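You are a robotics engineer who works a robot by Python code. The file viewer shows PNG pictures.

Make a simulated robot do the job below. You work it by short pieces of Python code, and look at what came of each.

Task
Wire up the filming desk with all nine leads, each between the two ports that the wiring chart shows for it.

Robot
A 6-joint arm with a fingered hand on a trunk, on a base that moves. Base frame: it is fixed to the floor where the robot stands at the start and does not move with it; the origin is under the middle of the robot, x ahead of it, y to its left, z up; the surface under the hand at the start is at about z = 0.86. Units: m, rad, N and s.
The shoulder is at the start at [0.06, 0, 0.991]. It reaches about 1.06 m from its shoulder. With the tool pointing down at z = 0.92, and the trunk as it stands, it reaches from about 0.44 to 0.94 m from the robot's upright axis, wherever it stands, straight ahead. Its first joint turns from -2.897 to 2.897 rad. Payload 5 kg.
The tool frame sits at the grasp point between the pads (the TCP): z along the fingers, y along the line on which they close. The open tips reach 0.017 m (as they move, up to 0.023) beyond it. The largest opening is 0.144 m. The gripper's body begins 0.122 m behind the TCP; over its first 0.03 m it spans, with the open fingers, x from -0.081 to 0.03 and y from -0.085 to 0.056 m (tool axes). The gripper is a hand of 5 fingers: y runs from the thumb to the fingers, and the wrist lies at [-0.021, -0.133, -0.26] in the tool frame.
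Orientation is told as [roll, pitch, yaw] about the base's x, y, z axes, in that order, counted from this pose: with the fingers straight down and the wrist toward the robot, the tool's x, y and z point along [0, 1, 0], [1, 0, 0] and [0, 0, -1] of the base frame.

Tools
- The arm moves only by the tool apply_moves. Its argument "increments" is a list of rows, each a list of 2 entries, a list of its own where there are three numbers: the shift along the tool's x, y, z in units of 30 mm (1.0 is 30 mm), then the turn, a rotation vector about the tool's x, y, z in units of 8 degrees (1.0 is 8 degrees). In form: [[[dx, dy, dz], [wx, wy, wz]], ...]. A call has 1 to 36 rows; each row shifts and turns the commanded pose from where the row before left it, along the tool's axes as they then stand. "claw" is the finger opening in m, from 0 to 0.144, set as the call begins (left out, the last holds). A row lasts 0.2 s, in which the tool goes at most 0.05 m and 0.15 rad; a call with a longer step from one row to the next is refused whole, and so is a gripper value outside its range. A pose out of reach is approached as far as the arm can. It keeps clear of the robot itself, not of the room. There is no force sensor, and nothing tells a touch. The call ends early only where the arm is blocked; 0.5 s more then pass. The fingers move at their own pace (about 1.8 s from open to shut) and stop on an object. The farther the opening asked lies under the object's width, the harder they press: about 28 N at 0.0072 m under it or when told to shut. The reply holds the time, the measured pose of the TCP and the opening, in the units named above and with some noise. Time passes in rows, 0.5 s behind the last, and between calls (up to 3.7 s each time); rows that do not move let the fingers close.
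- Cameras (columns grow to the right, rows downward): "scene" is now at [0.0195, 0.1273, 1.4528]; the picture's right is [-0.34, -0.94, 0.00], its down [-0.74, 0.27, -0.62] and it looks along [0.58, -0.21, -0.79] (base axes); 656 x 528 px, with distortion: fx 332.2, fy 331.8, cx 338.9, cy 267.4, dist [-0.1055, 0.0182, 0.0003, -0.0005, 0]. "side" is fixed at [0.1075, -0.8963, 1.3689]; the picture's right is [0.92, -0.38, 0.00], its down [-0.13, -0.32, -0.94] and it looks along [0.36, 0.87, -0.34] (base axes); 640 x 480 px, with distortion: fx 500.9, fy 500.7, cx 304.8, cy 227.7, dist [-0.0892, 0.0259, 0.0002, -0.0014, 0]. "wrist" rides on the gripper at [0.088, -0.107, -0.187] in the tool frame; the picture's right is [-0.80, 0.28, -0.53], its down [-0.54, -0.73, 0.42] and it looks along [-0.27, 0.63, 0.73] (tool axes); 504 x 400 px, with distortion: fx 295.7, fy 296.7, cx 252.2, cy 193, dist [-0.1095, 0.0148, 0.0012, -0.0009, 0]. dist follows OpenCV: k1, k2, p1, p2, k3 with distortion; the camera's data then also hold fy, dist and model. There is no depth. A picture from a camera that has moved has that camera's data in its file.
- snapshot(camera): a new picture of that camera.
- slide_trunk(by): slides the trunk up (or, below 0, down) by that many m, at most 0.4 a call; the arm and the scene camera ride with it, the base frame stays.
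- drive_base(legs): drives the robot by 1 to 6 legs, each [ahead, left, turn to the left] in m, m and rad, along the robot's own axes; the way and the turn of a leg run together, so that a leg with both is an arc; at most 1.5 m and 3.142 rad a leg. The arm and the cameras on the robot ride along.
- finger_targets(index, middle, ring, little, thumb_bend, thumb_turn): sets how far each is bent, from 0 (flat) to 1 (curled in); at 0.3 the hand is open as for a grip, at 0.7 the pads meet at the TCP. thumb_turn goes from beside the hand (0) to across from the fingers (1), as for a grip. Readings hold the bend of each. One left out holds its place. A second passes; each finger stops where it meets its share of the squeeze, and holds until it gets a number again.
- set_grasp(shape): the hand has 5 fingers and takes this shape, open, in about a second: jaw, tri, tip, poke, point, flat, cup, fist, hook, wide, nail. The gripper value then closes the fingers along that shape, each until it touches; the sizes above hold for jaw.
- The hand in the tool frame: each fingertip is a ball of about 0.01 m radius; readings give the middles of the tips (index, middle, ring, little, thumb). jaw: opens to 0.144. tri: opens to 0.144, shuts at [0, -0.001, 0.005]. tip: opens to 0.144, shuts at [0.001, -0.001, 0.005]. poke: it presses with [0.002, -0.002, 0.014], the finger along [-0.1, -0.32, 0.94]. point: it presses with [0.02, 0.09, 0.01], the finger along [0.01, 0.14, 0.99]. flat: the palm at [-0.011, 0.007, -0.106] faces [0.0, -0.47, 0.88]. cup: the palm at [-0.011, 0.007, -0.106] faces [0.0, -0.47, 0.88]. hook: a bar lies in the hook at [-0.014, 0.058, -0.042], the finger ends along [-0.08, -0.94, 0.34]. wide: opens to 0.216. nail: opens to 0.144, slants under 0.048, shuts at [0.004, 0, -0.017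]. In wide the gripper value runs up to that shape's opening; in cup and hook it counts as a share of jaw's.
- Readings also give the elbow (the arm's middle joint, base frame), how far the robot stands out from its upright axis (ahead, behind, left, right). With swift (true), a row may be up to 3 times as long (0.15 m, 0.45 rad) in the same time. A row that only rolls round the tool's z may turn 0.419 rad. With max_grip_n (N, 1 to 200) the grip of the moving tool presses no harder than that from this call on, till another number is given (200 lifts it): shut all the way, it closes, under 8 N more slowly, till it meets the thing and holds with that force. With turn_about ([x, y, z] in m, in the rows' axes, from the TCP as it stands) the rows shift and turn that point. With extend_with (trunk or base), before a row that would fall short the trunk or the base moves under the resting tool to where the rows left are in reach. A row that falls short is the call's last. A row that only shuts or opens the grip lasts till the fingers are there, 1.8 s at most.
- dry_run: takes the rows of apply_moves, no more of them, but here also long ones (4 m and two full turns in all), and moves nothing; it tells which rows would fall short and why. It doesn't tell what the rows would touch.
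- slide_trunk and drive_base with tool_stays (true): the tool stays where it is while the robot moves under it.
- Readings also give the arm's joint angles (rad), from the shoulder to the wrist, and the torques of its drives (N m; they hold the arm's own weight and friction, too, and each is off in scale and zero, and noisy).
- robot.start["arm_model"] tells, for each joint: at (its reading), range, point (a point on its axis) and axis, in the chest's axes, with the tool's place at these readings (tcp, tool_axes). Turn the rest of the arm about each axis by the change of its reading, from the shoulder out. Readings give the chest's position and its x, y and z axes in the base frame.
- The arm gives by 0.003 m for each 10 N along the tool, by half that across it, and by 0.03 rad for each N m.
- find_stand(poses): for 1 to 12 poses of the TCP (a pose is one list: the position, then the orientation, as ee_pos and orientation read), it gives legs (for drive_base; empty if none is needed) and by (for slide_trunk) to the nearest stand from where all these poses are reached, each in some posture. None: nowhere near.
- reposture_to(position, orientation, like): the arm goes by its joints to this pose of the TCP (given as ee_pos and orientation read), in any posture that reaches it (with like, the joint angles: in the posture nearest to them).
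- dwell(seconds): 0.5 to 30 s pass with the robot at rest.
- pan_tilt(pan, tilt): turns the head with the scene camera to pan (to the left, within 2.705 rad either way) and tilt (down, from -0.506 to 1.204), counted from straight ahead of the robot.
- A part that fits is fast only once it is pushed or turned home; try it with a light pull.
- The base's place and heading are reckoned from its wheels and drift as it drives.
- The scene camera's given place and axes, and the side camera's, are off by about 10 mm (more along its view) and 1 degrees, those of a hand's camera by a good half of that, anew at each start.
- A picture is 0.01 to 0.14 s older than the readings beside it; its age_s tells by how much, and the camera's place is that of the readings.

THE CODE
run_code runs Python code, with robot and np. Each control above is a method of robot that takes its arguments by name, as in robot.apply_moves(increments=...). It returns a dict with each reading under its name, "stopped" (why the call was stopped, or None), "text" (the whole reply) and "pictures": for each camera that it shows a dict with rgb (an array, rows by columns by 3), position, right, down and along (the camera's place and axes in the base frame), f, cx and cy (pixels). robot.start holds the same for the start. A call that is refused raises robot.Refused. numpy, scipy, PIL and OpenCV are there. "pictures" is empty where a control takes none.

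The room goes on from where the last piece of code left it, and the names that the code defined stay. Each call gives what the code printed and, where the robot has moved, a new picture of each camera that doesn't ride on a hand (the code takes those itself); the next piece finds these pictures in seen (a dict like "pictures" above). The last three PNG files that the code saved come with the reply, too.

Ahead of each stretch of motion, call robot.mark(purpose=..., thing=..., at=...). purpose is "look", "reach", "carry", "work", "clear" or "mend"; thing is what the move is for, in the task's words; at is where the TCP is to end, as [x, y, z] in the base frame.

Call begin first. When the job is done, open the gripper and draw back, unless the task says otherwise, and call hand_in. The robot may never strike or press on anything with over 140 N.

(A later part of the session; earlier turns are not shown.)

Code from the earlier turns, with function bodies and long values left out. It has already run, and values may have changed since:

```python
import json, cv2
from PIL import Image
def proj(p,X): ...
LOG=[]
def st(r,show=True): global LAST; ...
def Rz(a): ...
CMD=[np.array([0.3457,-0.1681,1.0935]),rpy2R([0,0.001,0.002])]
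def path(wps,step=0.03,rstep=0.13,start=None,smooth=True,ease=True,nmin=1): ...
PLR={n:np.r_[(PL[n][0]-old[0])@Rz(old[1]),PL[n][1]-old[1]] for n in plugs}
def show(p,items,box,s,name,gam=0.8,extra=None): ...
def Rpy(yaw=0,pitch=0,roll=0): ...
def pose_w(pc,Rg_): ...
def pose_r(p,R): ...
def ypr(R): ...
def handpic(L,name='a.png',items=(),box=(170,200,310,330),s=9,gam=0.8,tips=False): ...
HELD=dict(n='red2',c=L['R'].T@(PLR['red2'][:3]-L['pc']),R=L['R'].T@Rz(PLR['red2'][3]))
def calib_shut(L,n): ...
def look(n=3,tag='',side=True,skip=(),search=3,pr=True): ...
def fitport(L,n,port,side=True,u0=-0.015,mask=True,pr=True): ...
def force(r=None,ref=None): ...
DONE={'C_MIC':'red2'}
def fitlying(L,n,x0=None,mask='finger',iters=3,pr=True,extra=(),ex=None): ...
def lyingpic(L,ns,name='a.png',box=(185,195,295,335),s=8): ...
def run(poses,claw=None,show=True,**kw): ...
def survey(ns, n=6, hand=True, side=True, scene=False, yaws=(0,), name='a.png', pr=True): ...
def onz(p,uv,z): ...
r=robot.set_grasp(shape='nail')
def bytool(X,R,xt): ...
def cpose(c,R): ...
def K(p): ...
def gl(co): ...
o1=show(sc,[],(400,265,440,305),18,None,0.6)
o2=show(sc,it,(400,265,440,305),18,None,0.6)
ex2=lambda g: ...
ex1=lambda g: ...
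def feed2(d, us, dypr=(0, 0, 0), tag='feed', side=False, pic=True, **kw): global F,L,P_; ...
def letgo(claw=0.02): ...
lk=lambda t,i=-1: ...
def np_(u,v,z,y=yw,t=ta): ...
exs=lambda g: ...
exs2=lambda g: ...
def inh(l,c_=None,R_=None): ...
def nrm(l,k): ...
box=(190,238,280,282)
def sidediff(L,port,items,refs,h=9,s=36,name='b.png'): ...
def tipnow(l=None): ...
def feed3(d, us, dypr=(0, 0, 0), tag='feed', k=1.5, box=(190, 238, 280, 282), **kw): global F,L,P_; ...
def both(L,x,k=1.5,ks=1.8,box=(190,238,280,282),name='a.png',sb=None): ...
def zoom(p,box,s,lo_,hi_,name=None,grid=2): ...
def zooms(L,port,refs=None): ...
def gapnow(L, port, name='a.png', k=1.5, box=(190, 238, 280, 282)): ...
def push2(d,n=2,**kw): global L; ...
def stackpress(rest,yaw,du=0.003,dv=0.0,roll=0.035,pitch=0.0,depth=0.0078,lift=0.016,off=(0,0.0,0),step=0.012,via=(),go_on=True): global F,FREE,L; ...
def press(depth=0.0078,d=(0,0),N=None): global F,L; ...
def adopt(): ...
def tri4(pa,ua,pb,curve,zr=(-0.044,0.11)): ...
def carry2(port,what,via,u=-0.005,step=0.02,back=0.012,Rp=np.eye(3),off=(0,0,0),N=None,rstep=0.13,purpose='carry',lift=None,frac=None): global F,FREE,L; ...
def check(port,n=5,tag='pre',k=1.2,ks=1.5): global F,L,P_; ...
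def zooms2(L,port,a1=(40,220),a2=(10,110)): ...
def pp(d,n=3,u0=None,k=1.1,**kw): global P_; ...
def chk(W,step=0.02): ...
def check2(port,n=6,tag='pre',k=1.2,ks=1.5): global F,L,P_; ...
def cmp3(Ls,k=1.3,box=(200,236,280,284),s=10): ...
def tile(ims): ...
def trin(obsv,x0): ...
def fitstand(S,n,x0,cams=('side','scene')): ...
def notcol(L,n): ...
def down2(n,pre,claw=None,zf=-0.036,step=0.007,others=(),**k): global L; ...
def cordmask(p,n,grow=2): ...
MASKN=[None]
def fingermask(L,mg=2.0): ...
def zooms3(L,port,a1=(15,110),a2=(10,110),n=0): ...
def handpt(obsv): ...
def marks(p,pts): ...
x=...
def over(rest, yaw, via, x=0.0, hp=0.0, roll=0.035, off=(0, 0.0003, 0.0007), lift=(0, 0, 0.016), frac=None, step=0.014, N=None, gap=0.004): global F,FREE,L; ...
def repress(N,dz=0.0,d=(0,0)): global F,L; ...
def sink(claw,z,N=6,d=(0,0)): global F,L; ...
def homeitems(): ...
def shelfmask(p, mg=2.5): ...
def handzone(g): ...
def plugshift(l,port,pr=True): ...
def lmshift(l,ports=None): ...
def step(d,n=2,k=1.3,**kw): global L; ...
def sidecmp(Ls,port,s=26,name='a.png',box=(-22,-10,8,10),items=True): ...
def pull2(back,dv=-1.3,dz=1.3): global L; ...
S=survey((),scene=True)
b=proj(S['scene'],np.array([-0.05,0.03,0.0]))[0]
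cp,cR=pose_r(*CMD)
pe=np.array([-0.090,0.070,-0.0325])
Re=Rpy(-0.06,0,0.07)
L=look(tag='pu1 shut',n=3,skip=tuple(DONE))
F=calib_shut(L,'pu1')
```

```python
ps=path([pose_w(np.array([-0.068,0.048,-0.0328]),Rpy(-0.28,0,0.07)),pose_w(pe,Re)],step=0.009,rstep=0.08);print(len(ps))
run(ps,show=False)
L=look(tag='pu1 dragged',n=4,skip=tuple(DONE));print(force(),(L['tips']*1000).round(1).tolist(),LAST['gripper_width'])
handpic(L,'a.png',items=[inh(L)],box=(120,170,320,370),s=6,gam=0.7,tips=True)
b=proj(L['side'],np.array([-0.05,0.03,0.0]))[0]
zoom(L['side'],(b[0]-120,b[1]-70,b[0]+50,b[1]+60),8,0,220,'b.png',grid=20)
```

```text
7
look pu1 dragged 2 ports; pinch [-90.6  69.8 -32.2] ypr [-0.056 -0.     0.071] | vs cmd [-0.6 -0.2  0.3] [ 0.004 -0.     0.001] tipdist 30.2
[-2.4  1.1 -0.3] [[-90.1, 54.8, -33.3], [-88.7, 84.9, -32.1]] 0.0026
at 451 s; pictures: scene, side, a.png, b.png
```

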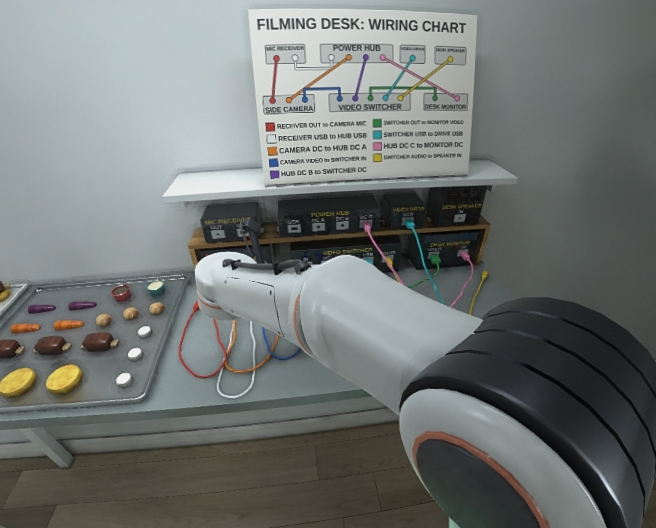

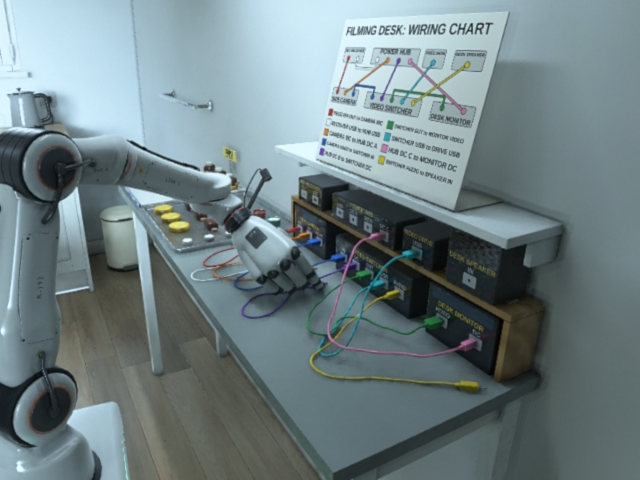

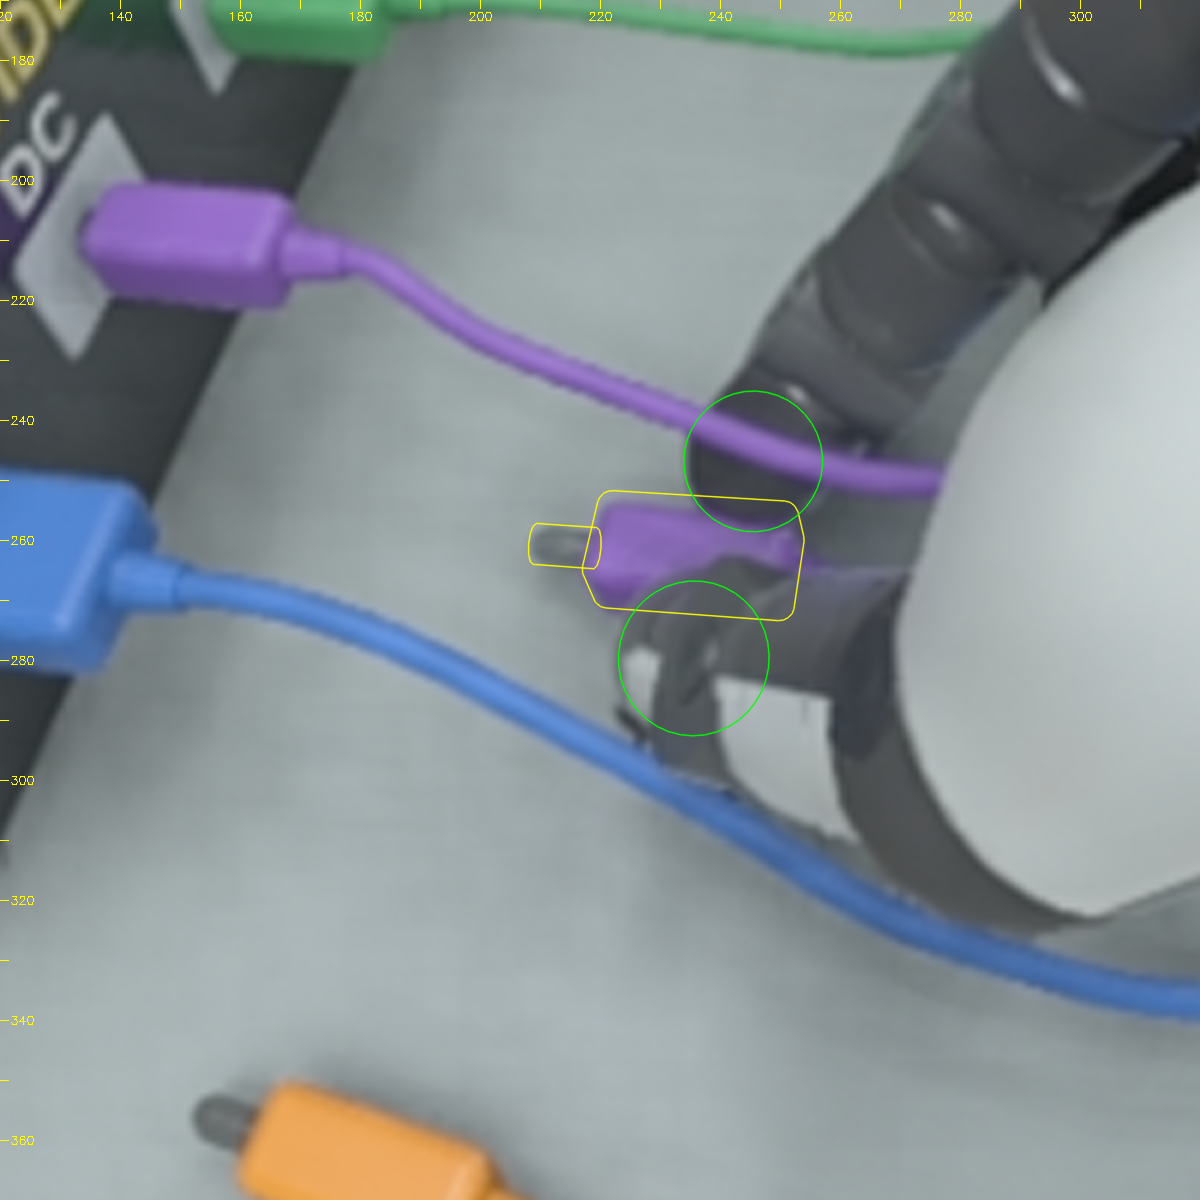

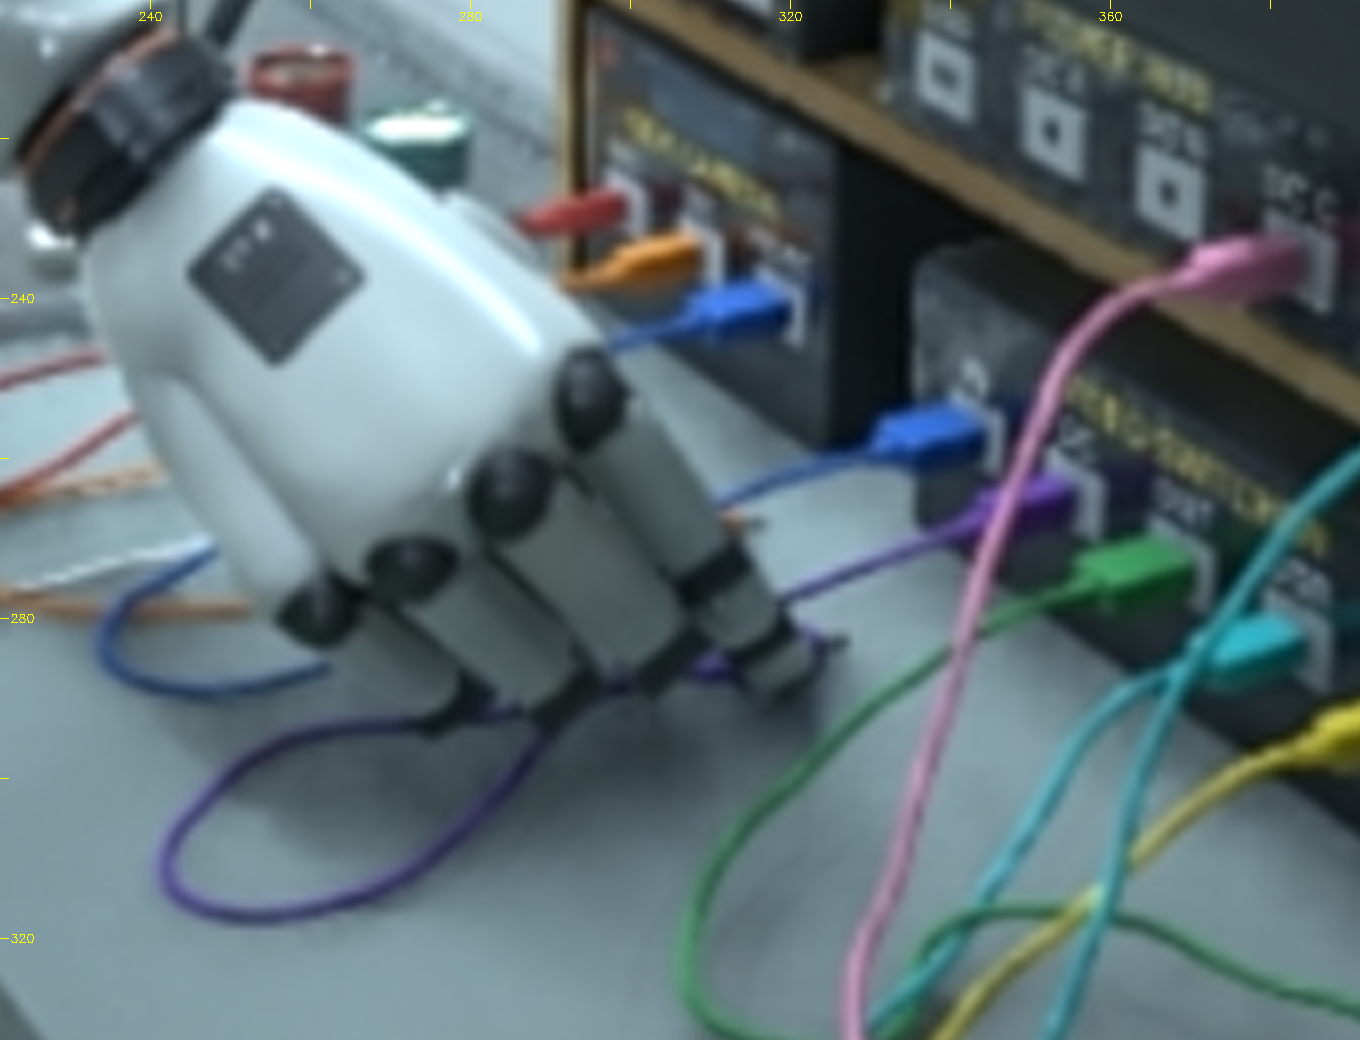

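```python
print(LAST['fingertips'],LAST['bend'],LOG[-2]['bend'],LOG[-2]['fingertips'])
L=look(tag='pu1 dragged',n=8,skip=tuple(DONE));r=robot.snapshot(camera='wrist');print(r['gripper_width'],r['fingertips'],r['bend'])
PLR['pu1']=np.array([-0.084,0.069,-0.0378,0.0]);x=fitlying(L,'pu1')
o1=show(nrm(L,1.2),[(x[:3],Rz(x[3]),'dc')],(200,235,275,295),12,None,0.7);o2=show(nrm(L,1.2),[],(200,235,275,295),12,None,0.7)
Image.fromarray(np.vstack([o1,o2])).save('a.png')
b=proj(L['side'],x[:3])[0];box=(b[0]-25,b[1]-14,b[0]+15,b[1]+14)
Image.fromarray(np.vstack([show(L['side'],y,box,24,None,0.7) for y in([(x[:3],Rz(x[3]),'dc')],[])])).save('b.png')
```

```text
[[0.001, 0.0139, 0.007], [-0.0122, -0.0048, -0.0759], [-0.0364, -0.0088, -0.0856], [-0.0513, -0.0107, -0.0953], [0.0002, -0.0162, 0.0052]] [0.66, 0.97, 0.99, 1.0, 0.69, 1.0] [0.65, 0.93, 0.95, 0.96, 0.66, 1.0] [[0.001, 0.0181, 0.0053], [-0.0123, -0.0052, -0.0665], [-0.0354, -0.0108, -0.0784], [-0.0527, -0.0113, -0.088], [0.0008, -0.018, 0.0037]]
look pu1 dragged 2 ports; pinch [-90.6  69.8 -32.2] ypr [-0.056 -0.     0.071] | vs cmd [-0.6 -0.2  0.3] [ 0.004 -0.     0.001] tipdist 30.2
Traceback (most recent call last):
  File "code361", line 2, in <module>
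    L=look(tag='pu1 dragged',n=8,skip=tuple(DONE));r=robot.snapshot(camera='wrist');print(r['gripper_width'],r['fingertips'],r['bend'])
                                                                                          ~^^^^^^^^^^^^^^^^^
KeyError: 'gripper_width'
at 451 s; pictures: none, as the robot has not moved
```

```python
PLR['pu1']=np.array([-0.084,0.069,-0.0378,0.0]);x=fitlying(L,'pu1')
o1=show(nrm(L,1.2),[(x[:3],Rz(x[3]),'dc')],(200,235,275,295),12,None,0.7);o2=show(nrm(L,1.2),[],(200,235,275,295),12,None,0.7)
Image.fromarray(np.vstack([o1,o2])).save('a.png')
b=proj(L['side'],x[:3])[0];box=(b[0]-25,b[1]-14,b[0]+15,b[1]+14)
Image.fromarray(np.vstack([show(L['side'],y,box,24,None,0.7) for y in([(x[:3],Rz(x[3]),'dc')],[])])).save('b.png')
```

```text
lying pu1 [-84.6  69.7 -37.8] -0.033 moved [-0.63  0.73 -0.03] cost/n 1.7
at 451 s; pictures: a.png, b.png
```

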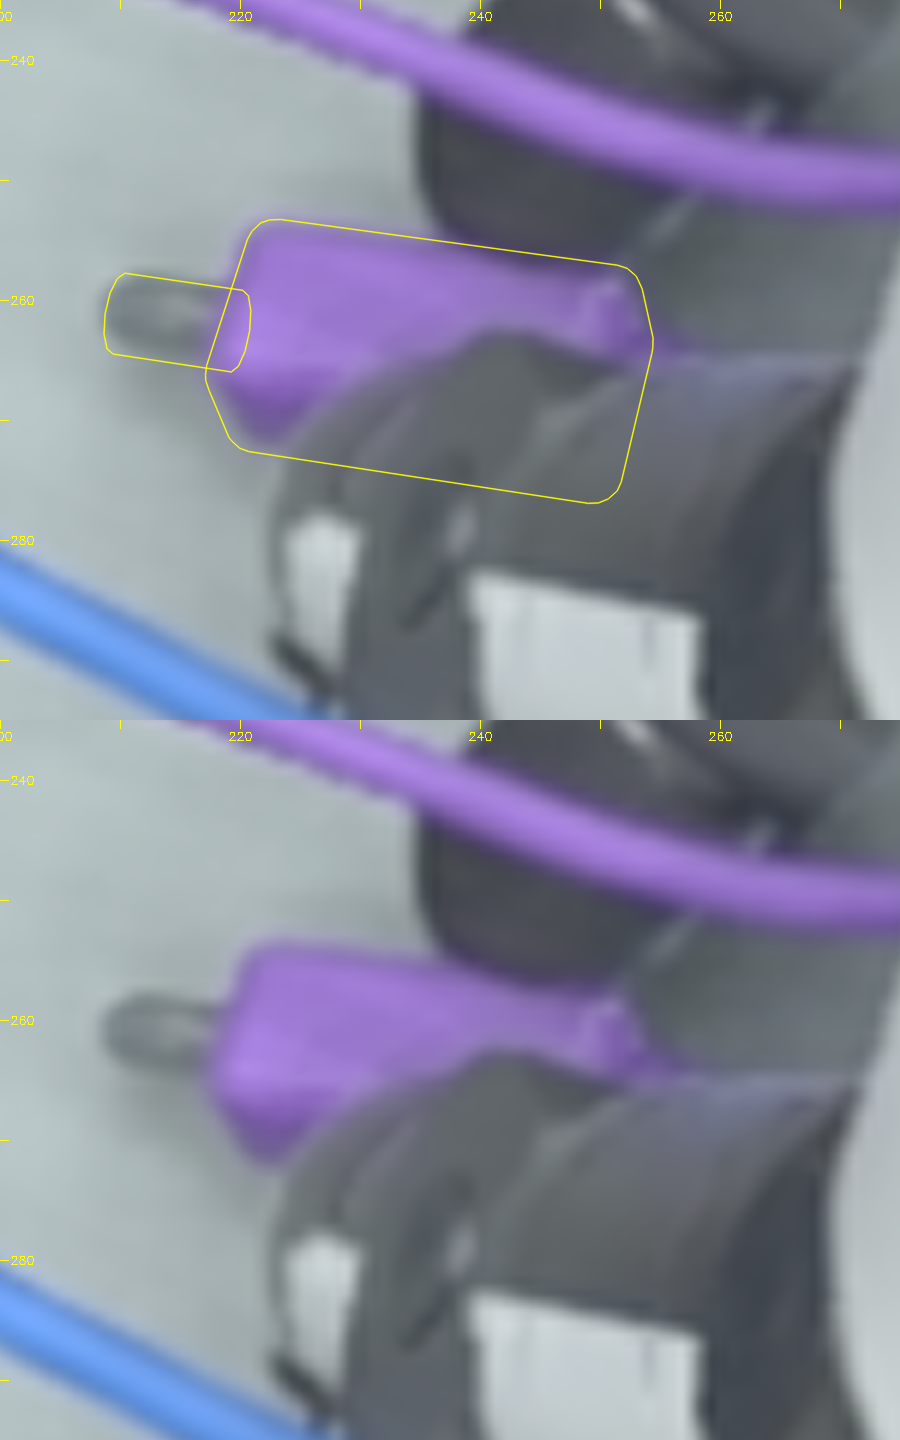

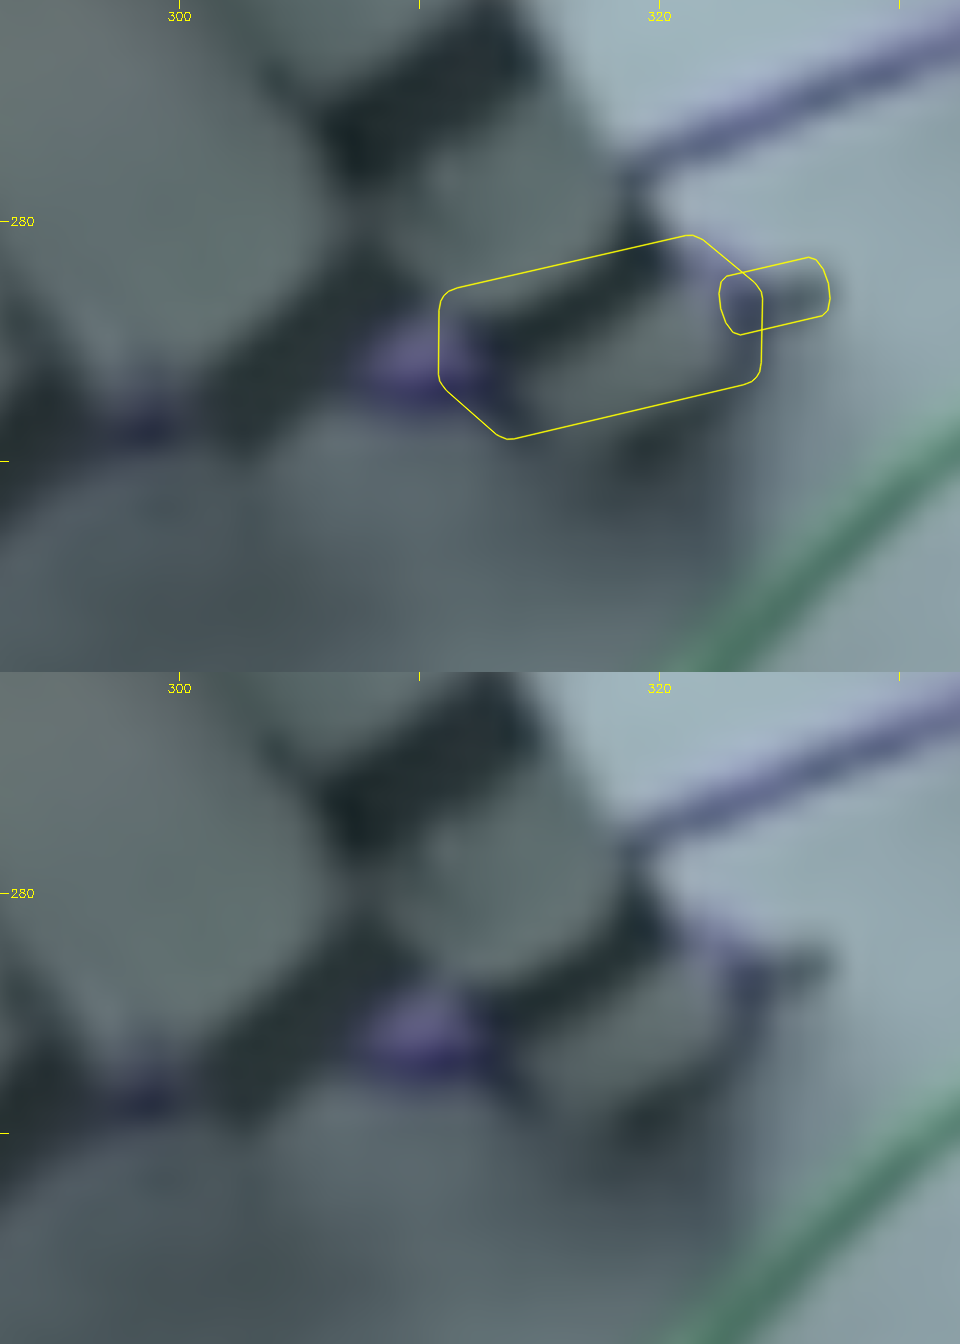

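```python
cp,cR=pose_r(*CMD);HELD.clear();PLR['pu1']=x
m=lambda u,v,z:np.array([u,v,z])/1000
robot.mark(purpose='clear',thing='let go of the purple plug and lift the finger over its strand',at=pose_w(m(-90,57,11),cR)[0].tolist())
ps=[pose_w(cp,cR)]+[pose_w(m(-90,v,z),cR) for v,z in[(69.5,-29),(67,-23),(61,-16),(55,-8),(53,2),(57,10),(64,12)]]
run(ps,claw=0.024,max_grip_n=20,show=False)
L=look(tag='pu1 up',n=3,skip=tuple(DONE));PLR['pu1']=fitlying(L,'pu1')
handpic(L,'a.png',items=[(PLR['pu1'][:3],Rz(PLR['pu1'][3]),'dc')],box=(120,190,320,390),s=6,gam=0.7,tips=True)
b=proj(L['side'],np.array([-0.05,0.03,0.0]))[0]
zoom(L['side'],(b[0]-120,b[1]-70,b[0]+50,b[1]+60),8,0,220,'b.png',grid=20)
```

```text
look pu1 up 3 ports; pinch [-90.4  64.   12.5] ypr [-0.055  0.001  0.069] | vs cmd [-0.4 -0.   0.5] [ 0.005  0.001 -0.001] tipdist 47.3
lying pu1 [-78.9  81.6 -37.8] -0.299 moved [ 5.76 11.91 -0.27] cost/n 7.6
at 454 s; pictures: scene, side, a.png, b.png
```

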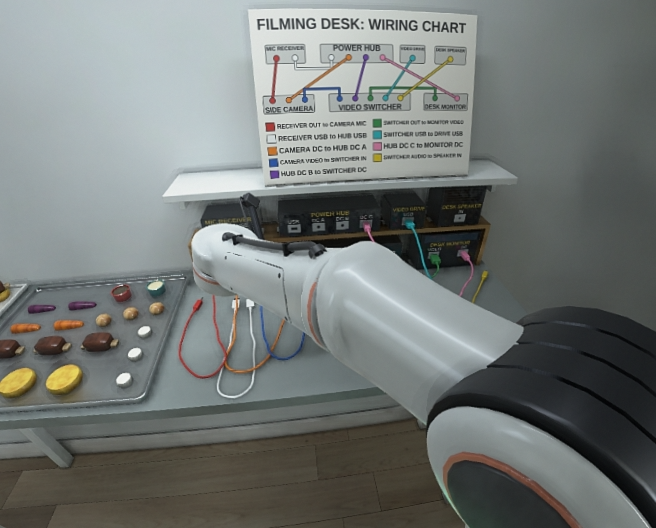

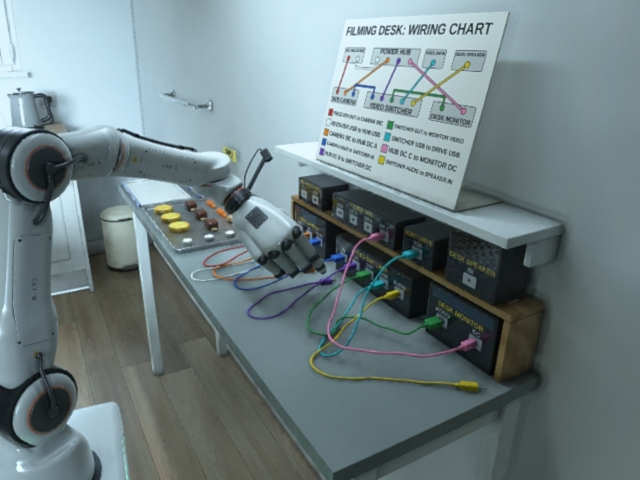

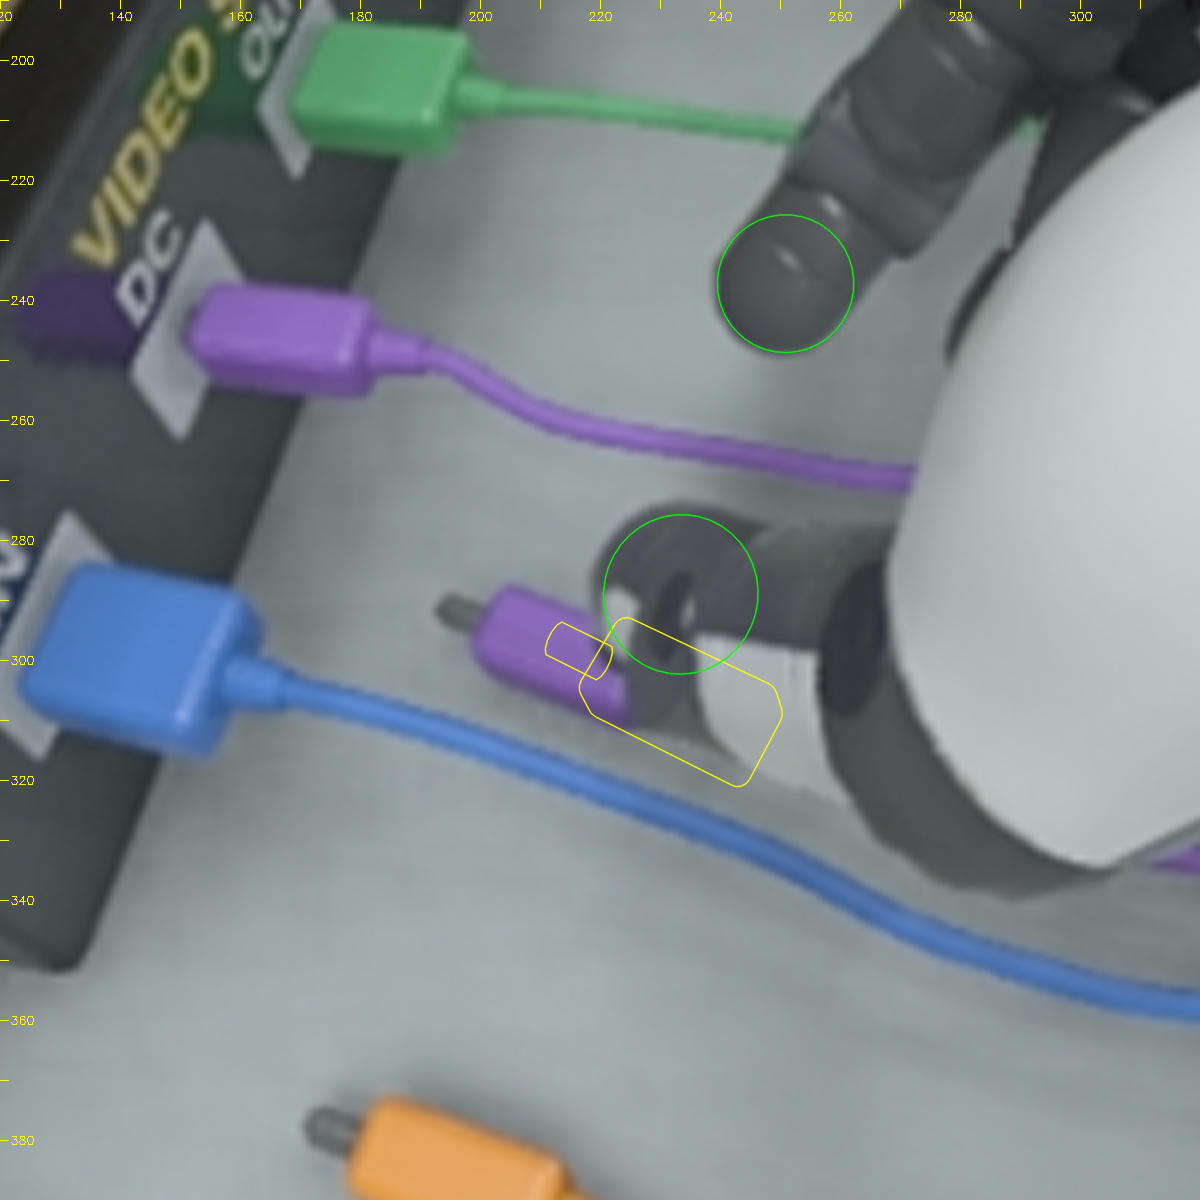

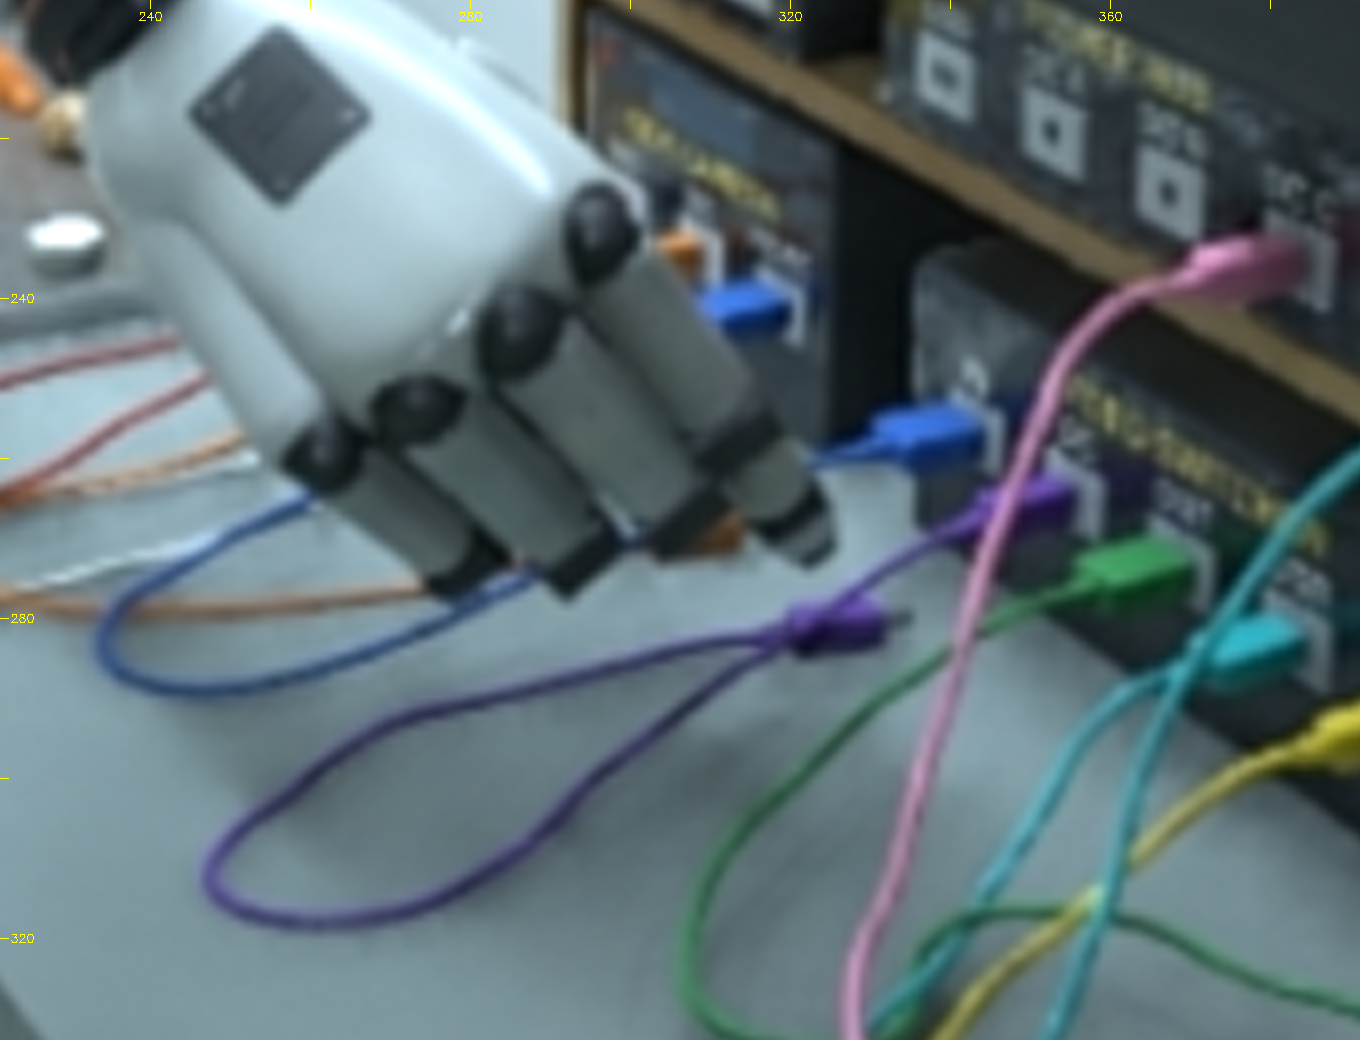

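```python
print((onz(L['cam'],(212,300),-0.0378)*1000).round(1),(onz(L['side'],(326,281),-0.0378)*1000).round(1))
PLR['pu1']=np.r_[onz(L['cam'],(214,301),-0.0378),-0.3]
PLR['pu1']=fitlying(L,'pu1');print(PLR['pu1'])
lyingpic(L,('pu1',),box=(170,255,270,345),s=9)
def strand(L,pw,ps_,zs=np.arange(-0.042,0.13,0.0005)):
    # points of a cord: hand-camera pixels pw against the polyline ps_ in the side picture
    P=np.array(ps_,float);out=[]
    for q in pw:
        best=None
        for z in zs:
            X=onz(L['cam'],q,z);s=proj(L['side'],X)[0]
            d=min(np.linalg.norm(s-(a+(b-a)*np.clip((s-a)@(b-a)/((b-a)@(b-a)),0,1))) for a,b in zip(P[:-1],P[1:]))
            if best is None or d<best[0]: best=(d,X)
        out.append(best[1]);print(q,(best[1]*1000).round(0),round(best[0],1))
    return np.array(out)
print('purple');strand(L,[(192,249),(200,253),(210,259),(225,263),(245,266),(270,270)],[(344,267),(336,270),(329,275),(323,280),(316,285),(306,292),(296,300),(288,307)])
print('blue');strand(L,[(168,305),(185,309),(200,314),(225,323),(250,333),(275,346),(300,354)],[(331,258),(322,260),(312,264),(299,270),(286,275),(278,279),(262,286),(250,289)])
MASKN[0]='pu2';P_=fitport(L,'pu2','W_DC',u0=-0.015,side=False,mask=False);MASKN[0]=None
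```

```text
[-57.9  78.4 -37.8] [-58.8  76.7 -37.8]
lying pu1 [-60.1  77.9 -37.8] -0.254 moved [-0.15 -1.14  0.05] cost/n 1.8
[-0.0601  0.0779 -0.0378 -0.2542]
purple
(192, 249) [-40.  50.   0.] 0.1
(200, 253) [-47.  51.  -2.] 0.1
(210, 259) [-56.  54.  -7.] 0.1
(225, 263) [-69.  53. -12.] 0.1
(245, 266) [-86.  50. -19.] 0.1
(270, 270) [-107.   47.  -27.] 0.1
blue
(168, 305) [-37. 103.   2.] 0.0
(185, 309) [-52. 103.   2.] 0.1
(200, 314) [-64. 105.  -0.] 0.0
(225, 323) [-83. 107.  -5.] 0.0
(250, 333) [-103.  109.  -11.] 0.0
(275, 346) [-122.  114.  -18.] 0.1
(300, 354) [-141.  116.  -22.] 0.0
in port W_DC gap mm 2.15 ypr [ 0.    -0.003 -0.099] off [ 0.2 -0.1] cost 19.0
at 454 s; pictures: a.png
```

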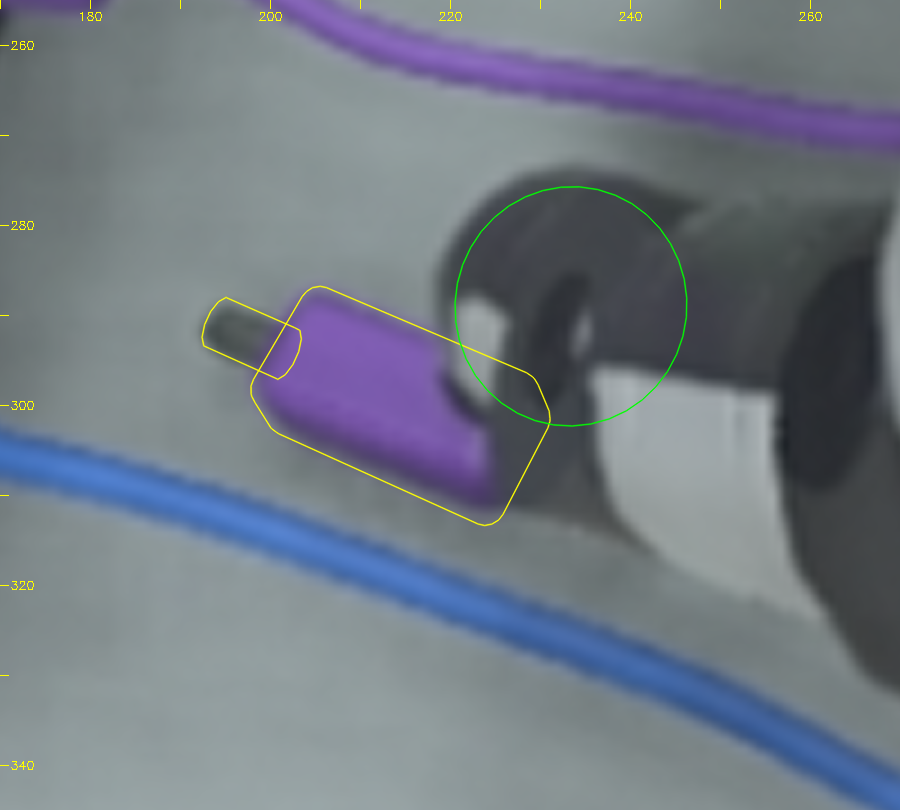

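```python
def lane(n,z,du=-0.005,dv=0.0007,yaw=0.0,roll=0.07,pitch=0.0):
    pc=PLR[n][:3]+Rz(PLR[n][3])@[du,dv,0];pc[2]=z;return pc,Rpy(yaw,pitch,roll)
H=lane('pu1',-0.019,yaw=0.06)
robot.mark(purpose='reach',thing='purple plug',at=pose_w(*lane('pu1',-0.036,yaw=0.06))[0].tolist())
W=[(m(-80,77,13),Rpy(0,0,0.07)),(m(-70,80,5),Rpy(0.05,0,0.07)),H];print(chk(W))
ps=path([pose_w(*w) for w in W],step=0.011);print(len(ps))
run(ps,claw=0.006,max_grip_n=20,show=False);FREE=LAST
L=look(tag='pu1 hover',n=4,skip=tuple(DONE));PLR['pu1']=fitlying(L,'pu1')
handpic(L,'a.png',items=[(PLR['pu1'][:3],Rz(PLR['pu1'][3]),'dc')],box=(140,190,320,370),s=6,gam=0.7,tips=True)
```

```text
(4, np.float64(81.5))
6
look pu1 hover 3 ports; pinch [-64.8  79.3 -18. ] ypr [ 0.059 -0.006  0.068] | vs cmd [-0.1 -0.5  1. ] [-0.001 -0.006 -0.002] tipdist 25.0
lying pu1 [-59.3  78.2 -37.8] -0.257 moved [ 0.76  0.26 -0.  ] cost/n 1.0
at 455 s; pictures: scene, side, a.png
```

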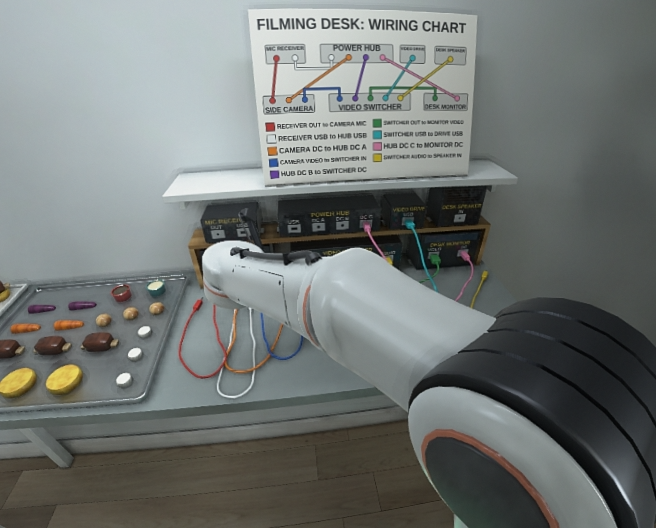

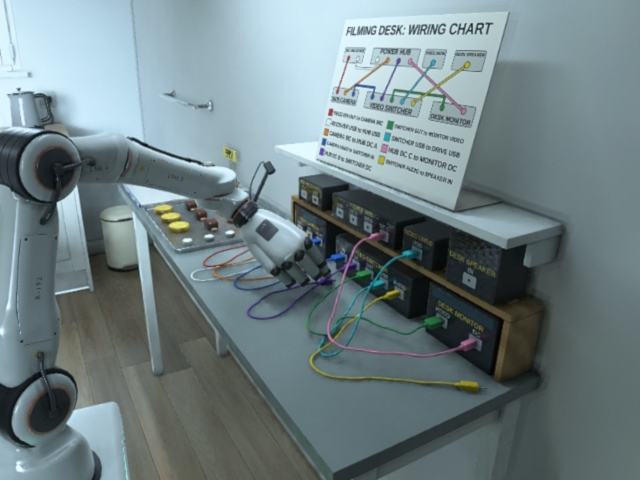

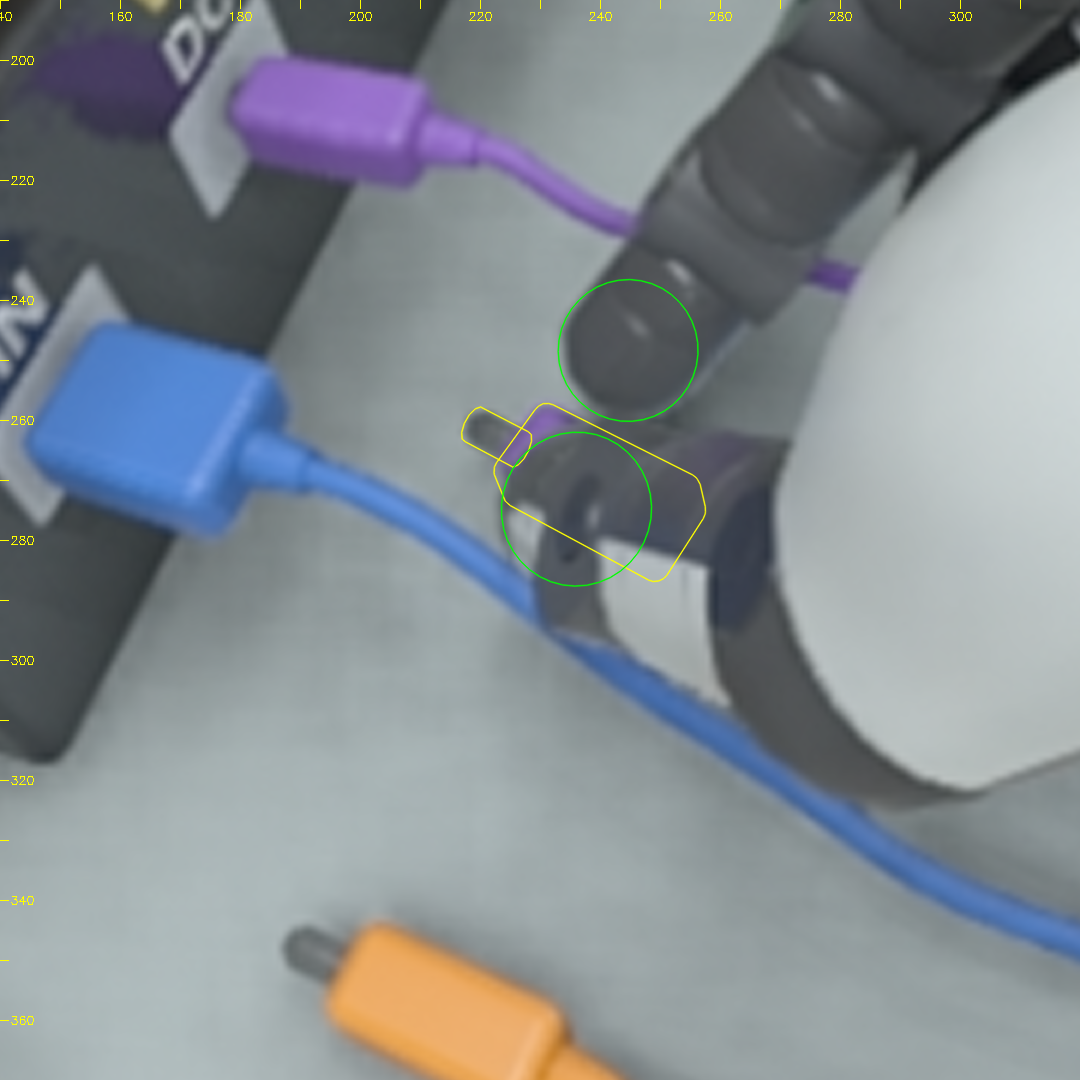

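```python
ps=[pose_w(*lane('pu1',z,du=-0.0042,yaw=y)) for z,y in[(-0.0205,0.05),(-0.024,0.03),(-0.029,0.01),(-0.0335,0.0),(-0.036,0.0)]]
run(ps,claw=0.020,max_grip_n=20,show=False)
L=look(tag='pu1 open',n=4,skip=tuple(DONE));print(force(),(L['tips']*1000).round(1).tolist(),LAST['gripper_width'])
PLR['pu1']=fitlying(L,'pu1');print('tips in plug frame',(((L['tips']-PLR['pu1'][:3])@Rz(PLR['pu1'][3]))*1000).round(1).tolist())
handpic(L,'a.png',items=[(PLR['pu1'][:3],Rz(PLR['pu1'][3]),'dc')],box=(130,170,310,350),s=6,gam=0.7,tips=True)
MASKN[0]='bl2';P_=fitport(L,'bl2','W_IN',u0=-0.014,side=False,mask=False);MASKN[0]='pu2';P_=fitport(L,'pu2','W_DC',u0=-0.015,side=False,mask=False);MASKN[0]=None
```

```text
look pu1 open 2 ports; pinch [-63.4  80.  -33.6] ypr [ 0.008 -0.007  0.075] | vs cmd [-0.2  0.1  2.4] [ 0.008 -0.007  0.005] tipdist 42.9
[-0.4 -0.2 -3.9] [[-63.0, 59.1, -33.9], [-62.1, 101.9, -32.5]] 0.0193
lying pu1 [-56.5  79.2 -37.8] -0.202 moved [2.89 1.05 0.06] cost/n 1.6
tips in plug frame [[-2.4, -21.1, 3.9], [-10.1, 21.1, 5.3]]
in port W_IN gap mm -0.25 ypr [-0.031 -0.023 -0.005] off [ 0.3 -0.6] cost 85.6
in port W_DC gap mm 2.04 ypr [-0.009 -0.004 -0.097] off [-0.  0.] cost 27.0
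at 457 s; pictures: scene, side, a.png
```

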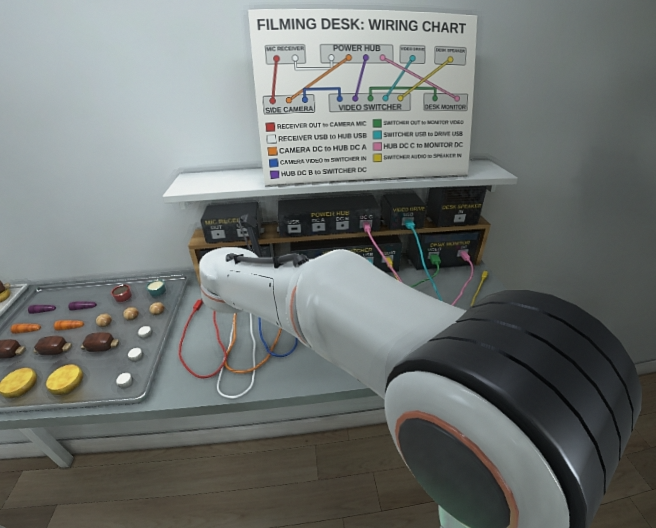

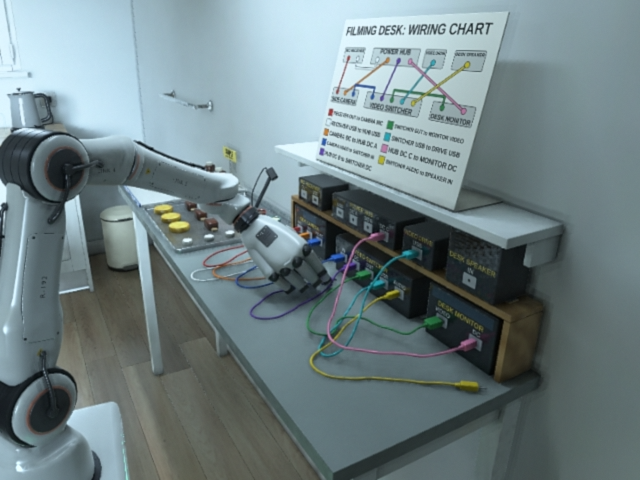

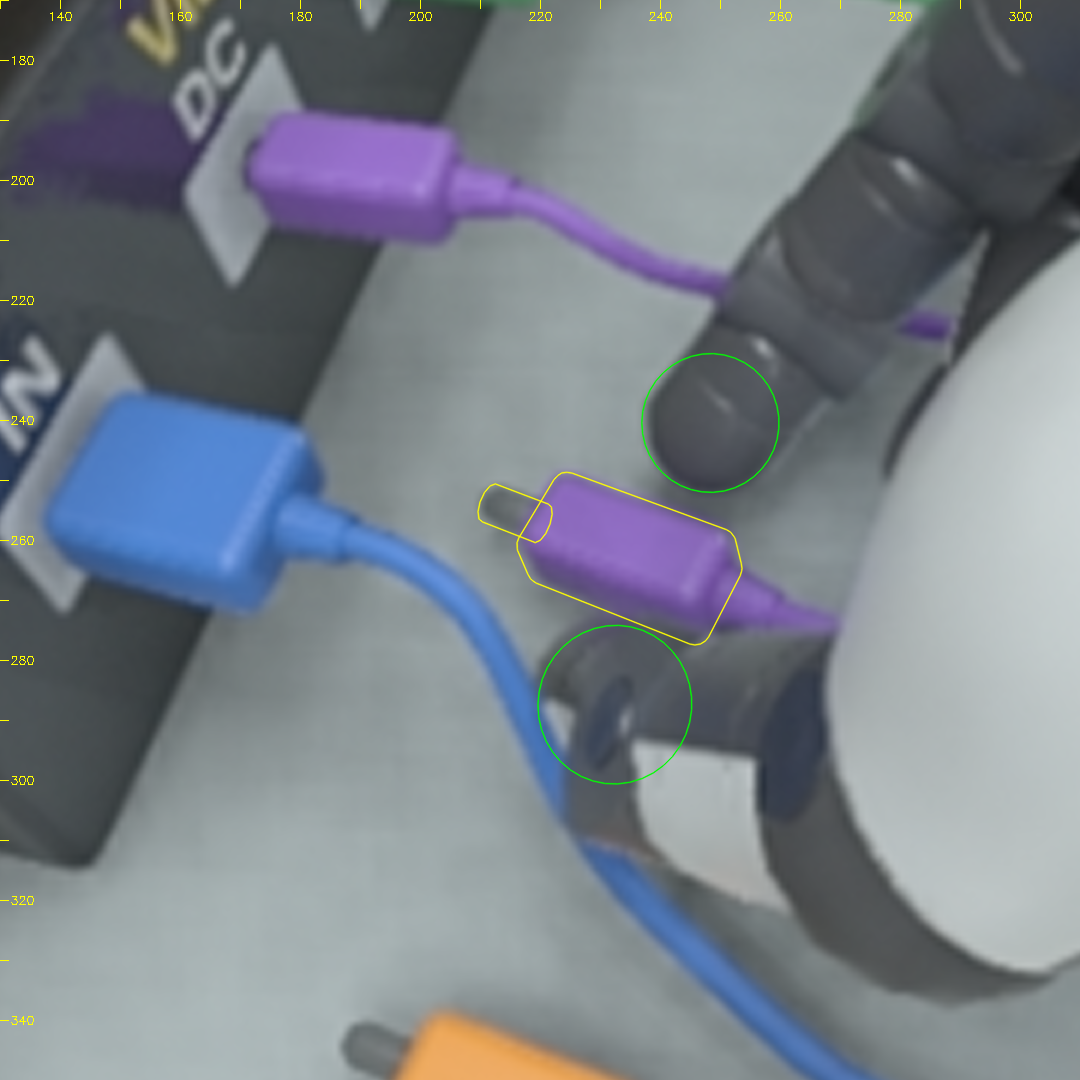

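```python
cp,cR=pose_r(*CMD)
run([pose_w(cp+[0.0019,-0.0006,0.0],Rpy(-0.02,0,0.07))],claw=0.0,max_grip_n=8,show=False)
L=look(tag='pu1 shut',n=4,skip=tuple(DONE));print(force(),(L['tips']*1000).round(1).tolist(),LAST['gripper_width'])
F=calib_shut(L,'pu1');handpic(L,'a.png',items=[(F['c'],F['R'],'dc')],box=(195,215,285,305),s=10,gam=0.7,tips=True)
print('tips in plug frame',(((L['tips']-F['c'])@F['R'])*1000).round(1).tolist())
print(fitlying(L,'or2'))
```

```text
look pu1 shut 2 ports; pinch [-62.2  80.4 -33.2] ypr [-0.014 -0.002  0.076] | vs cmd [-0.9  1.1  2.8] [ 0.006 -0.002  0.006] tipdist 32.3
[ 1.4 -0.4 -6.3] [[-61.8, 65.7, -34.0], [-60.5, 97.9, -32.5]] 0.0044
fit c [-55.3  80.7 -37.8] ypr [-0.158  0.     0.001] TIP [-33.3  77.2 -37.8] d [1.1 1.4 0. ] [0.044 0.    0.001] [-0.3 -0.7  0. ] cost 34.5 sd [0.25 0.21 0.05 0.01 0.   0.03]
in hand [ 6.9  0.  -4.6] [-0.143 -0.009 -0.075]
tips in plug frame [[-4.1, -15.9, 3.8], [-7.8, 16.2, 5.2]]
lying or2 [-65.3 149.  -37.8] -0.101 moved [ 0.15 -0.89  0.01] cost/n 0.6
[-0.0653  0.149  -0.0378 -0.1014]
at 457 s; pictures: scene, side, a.png
```

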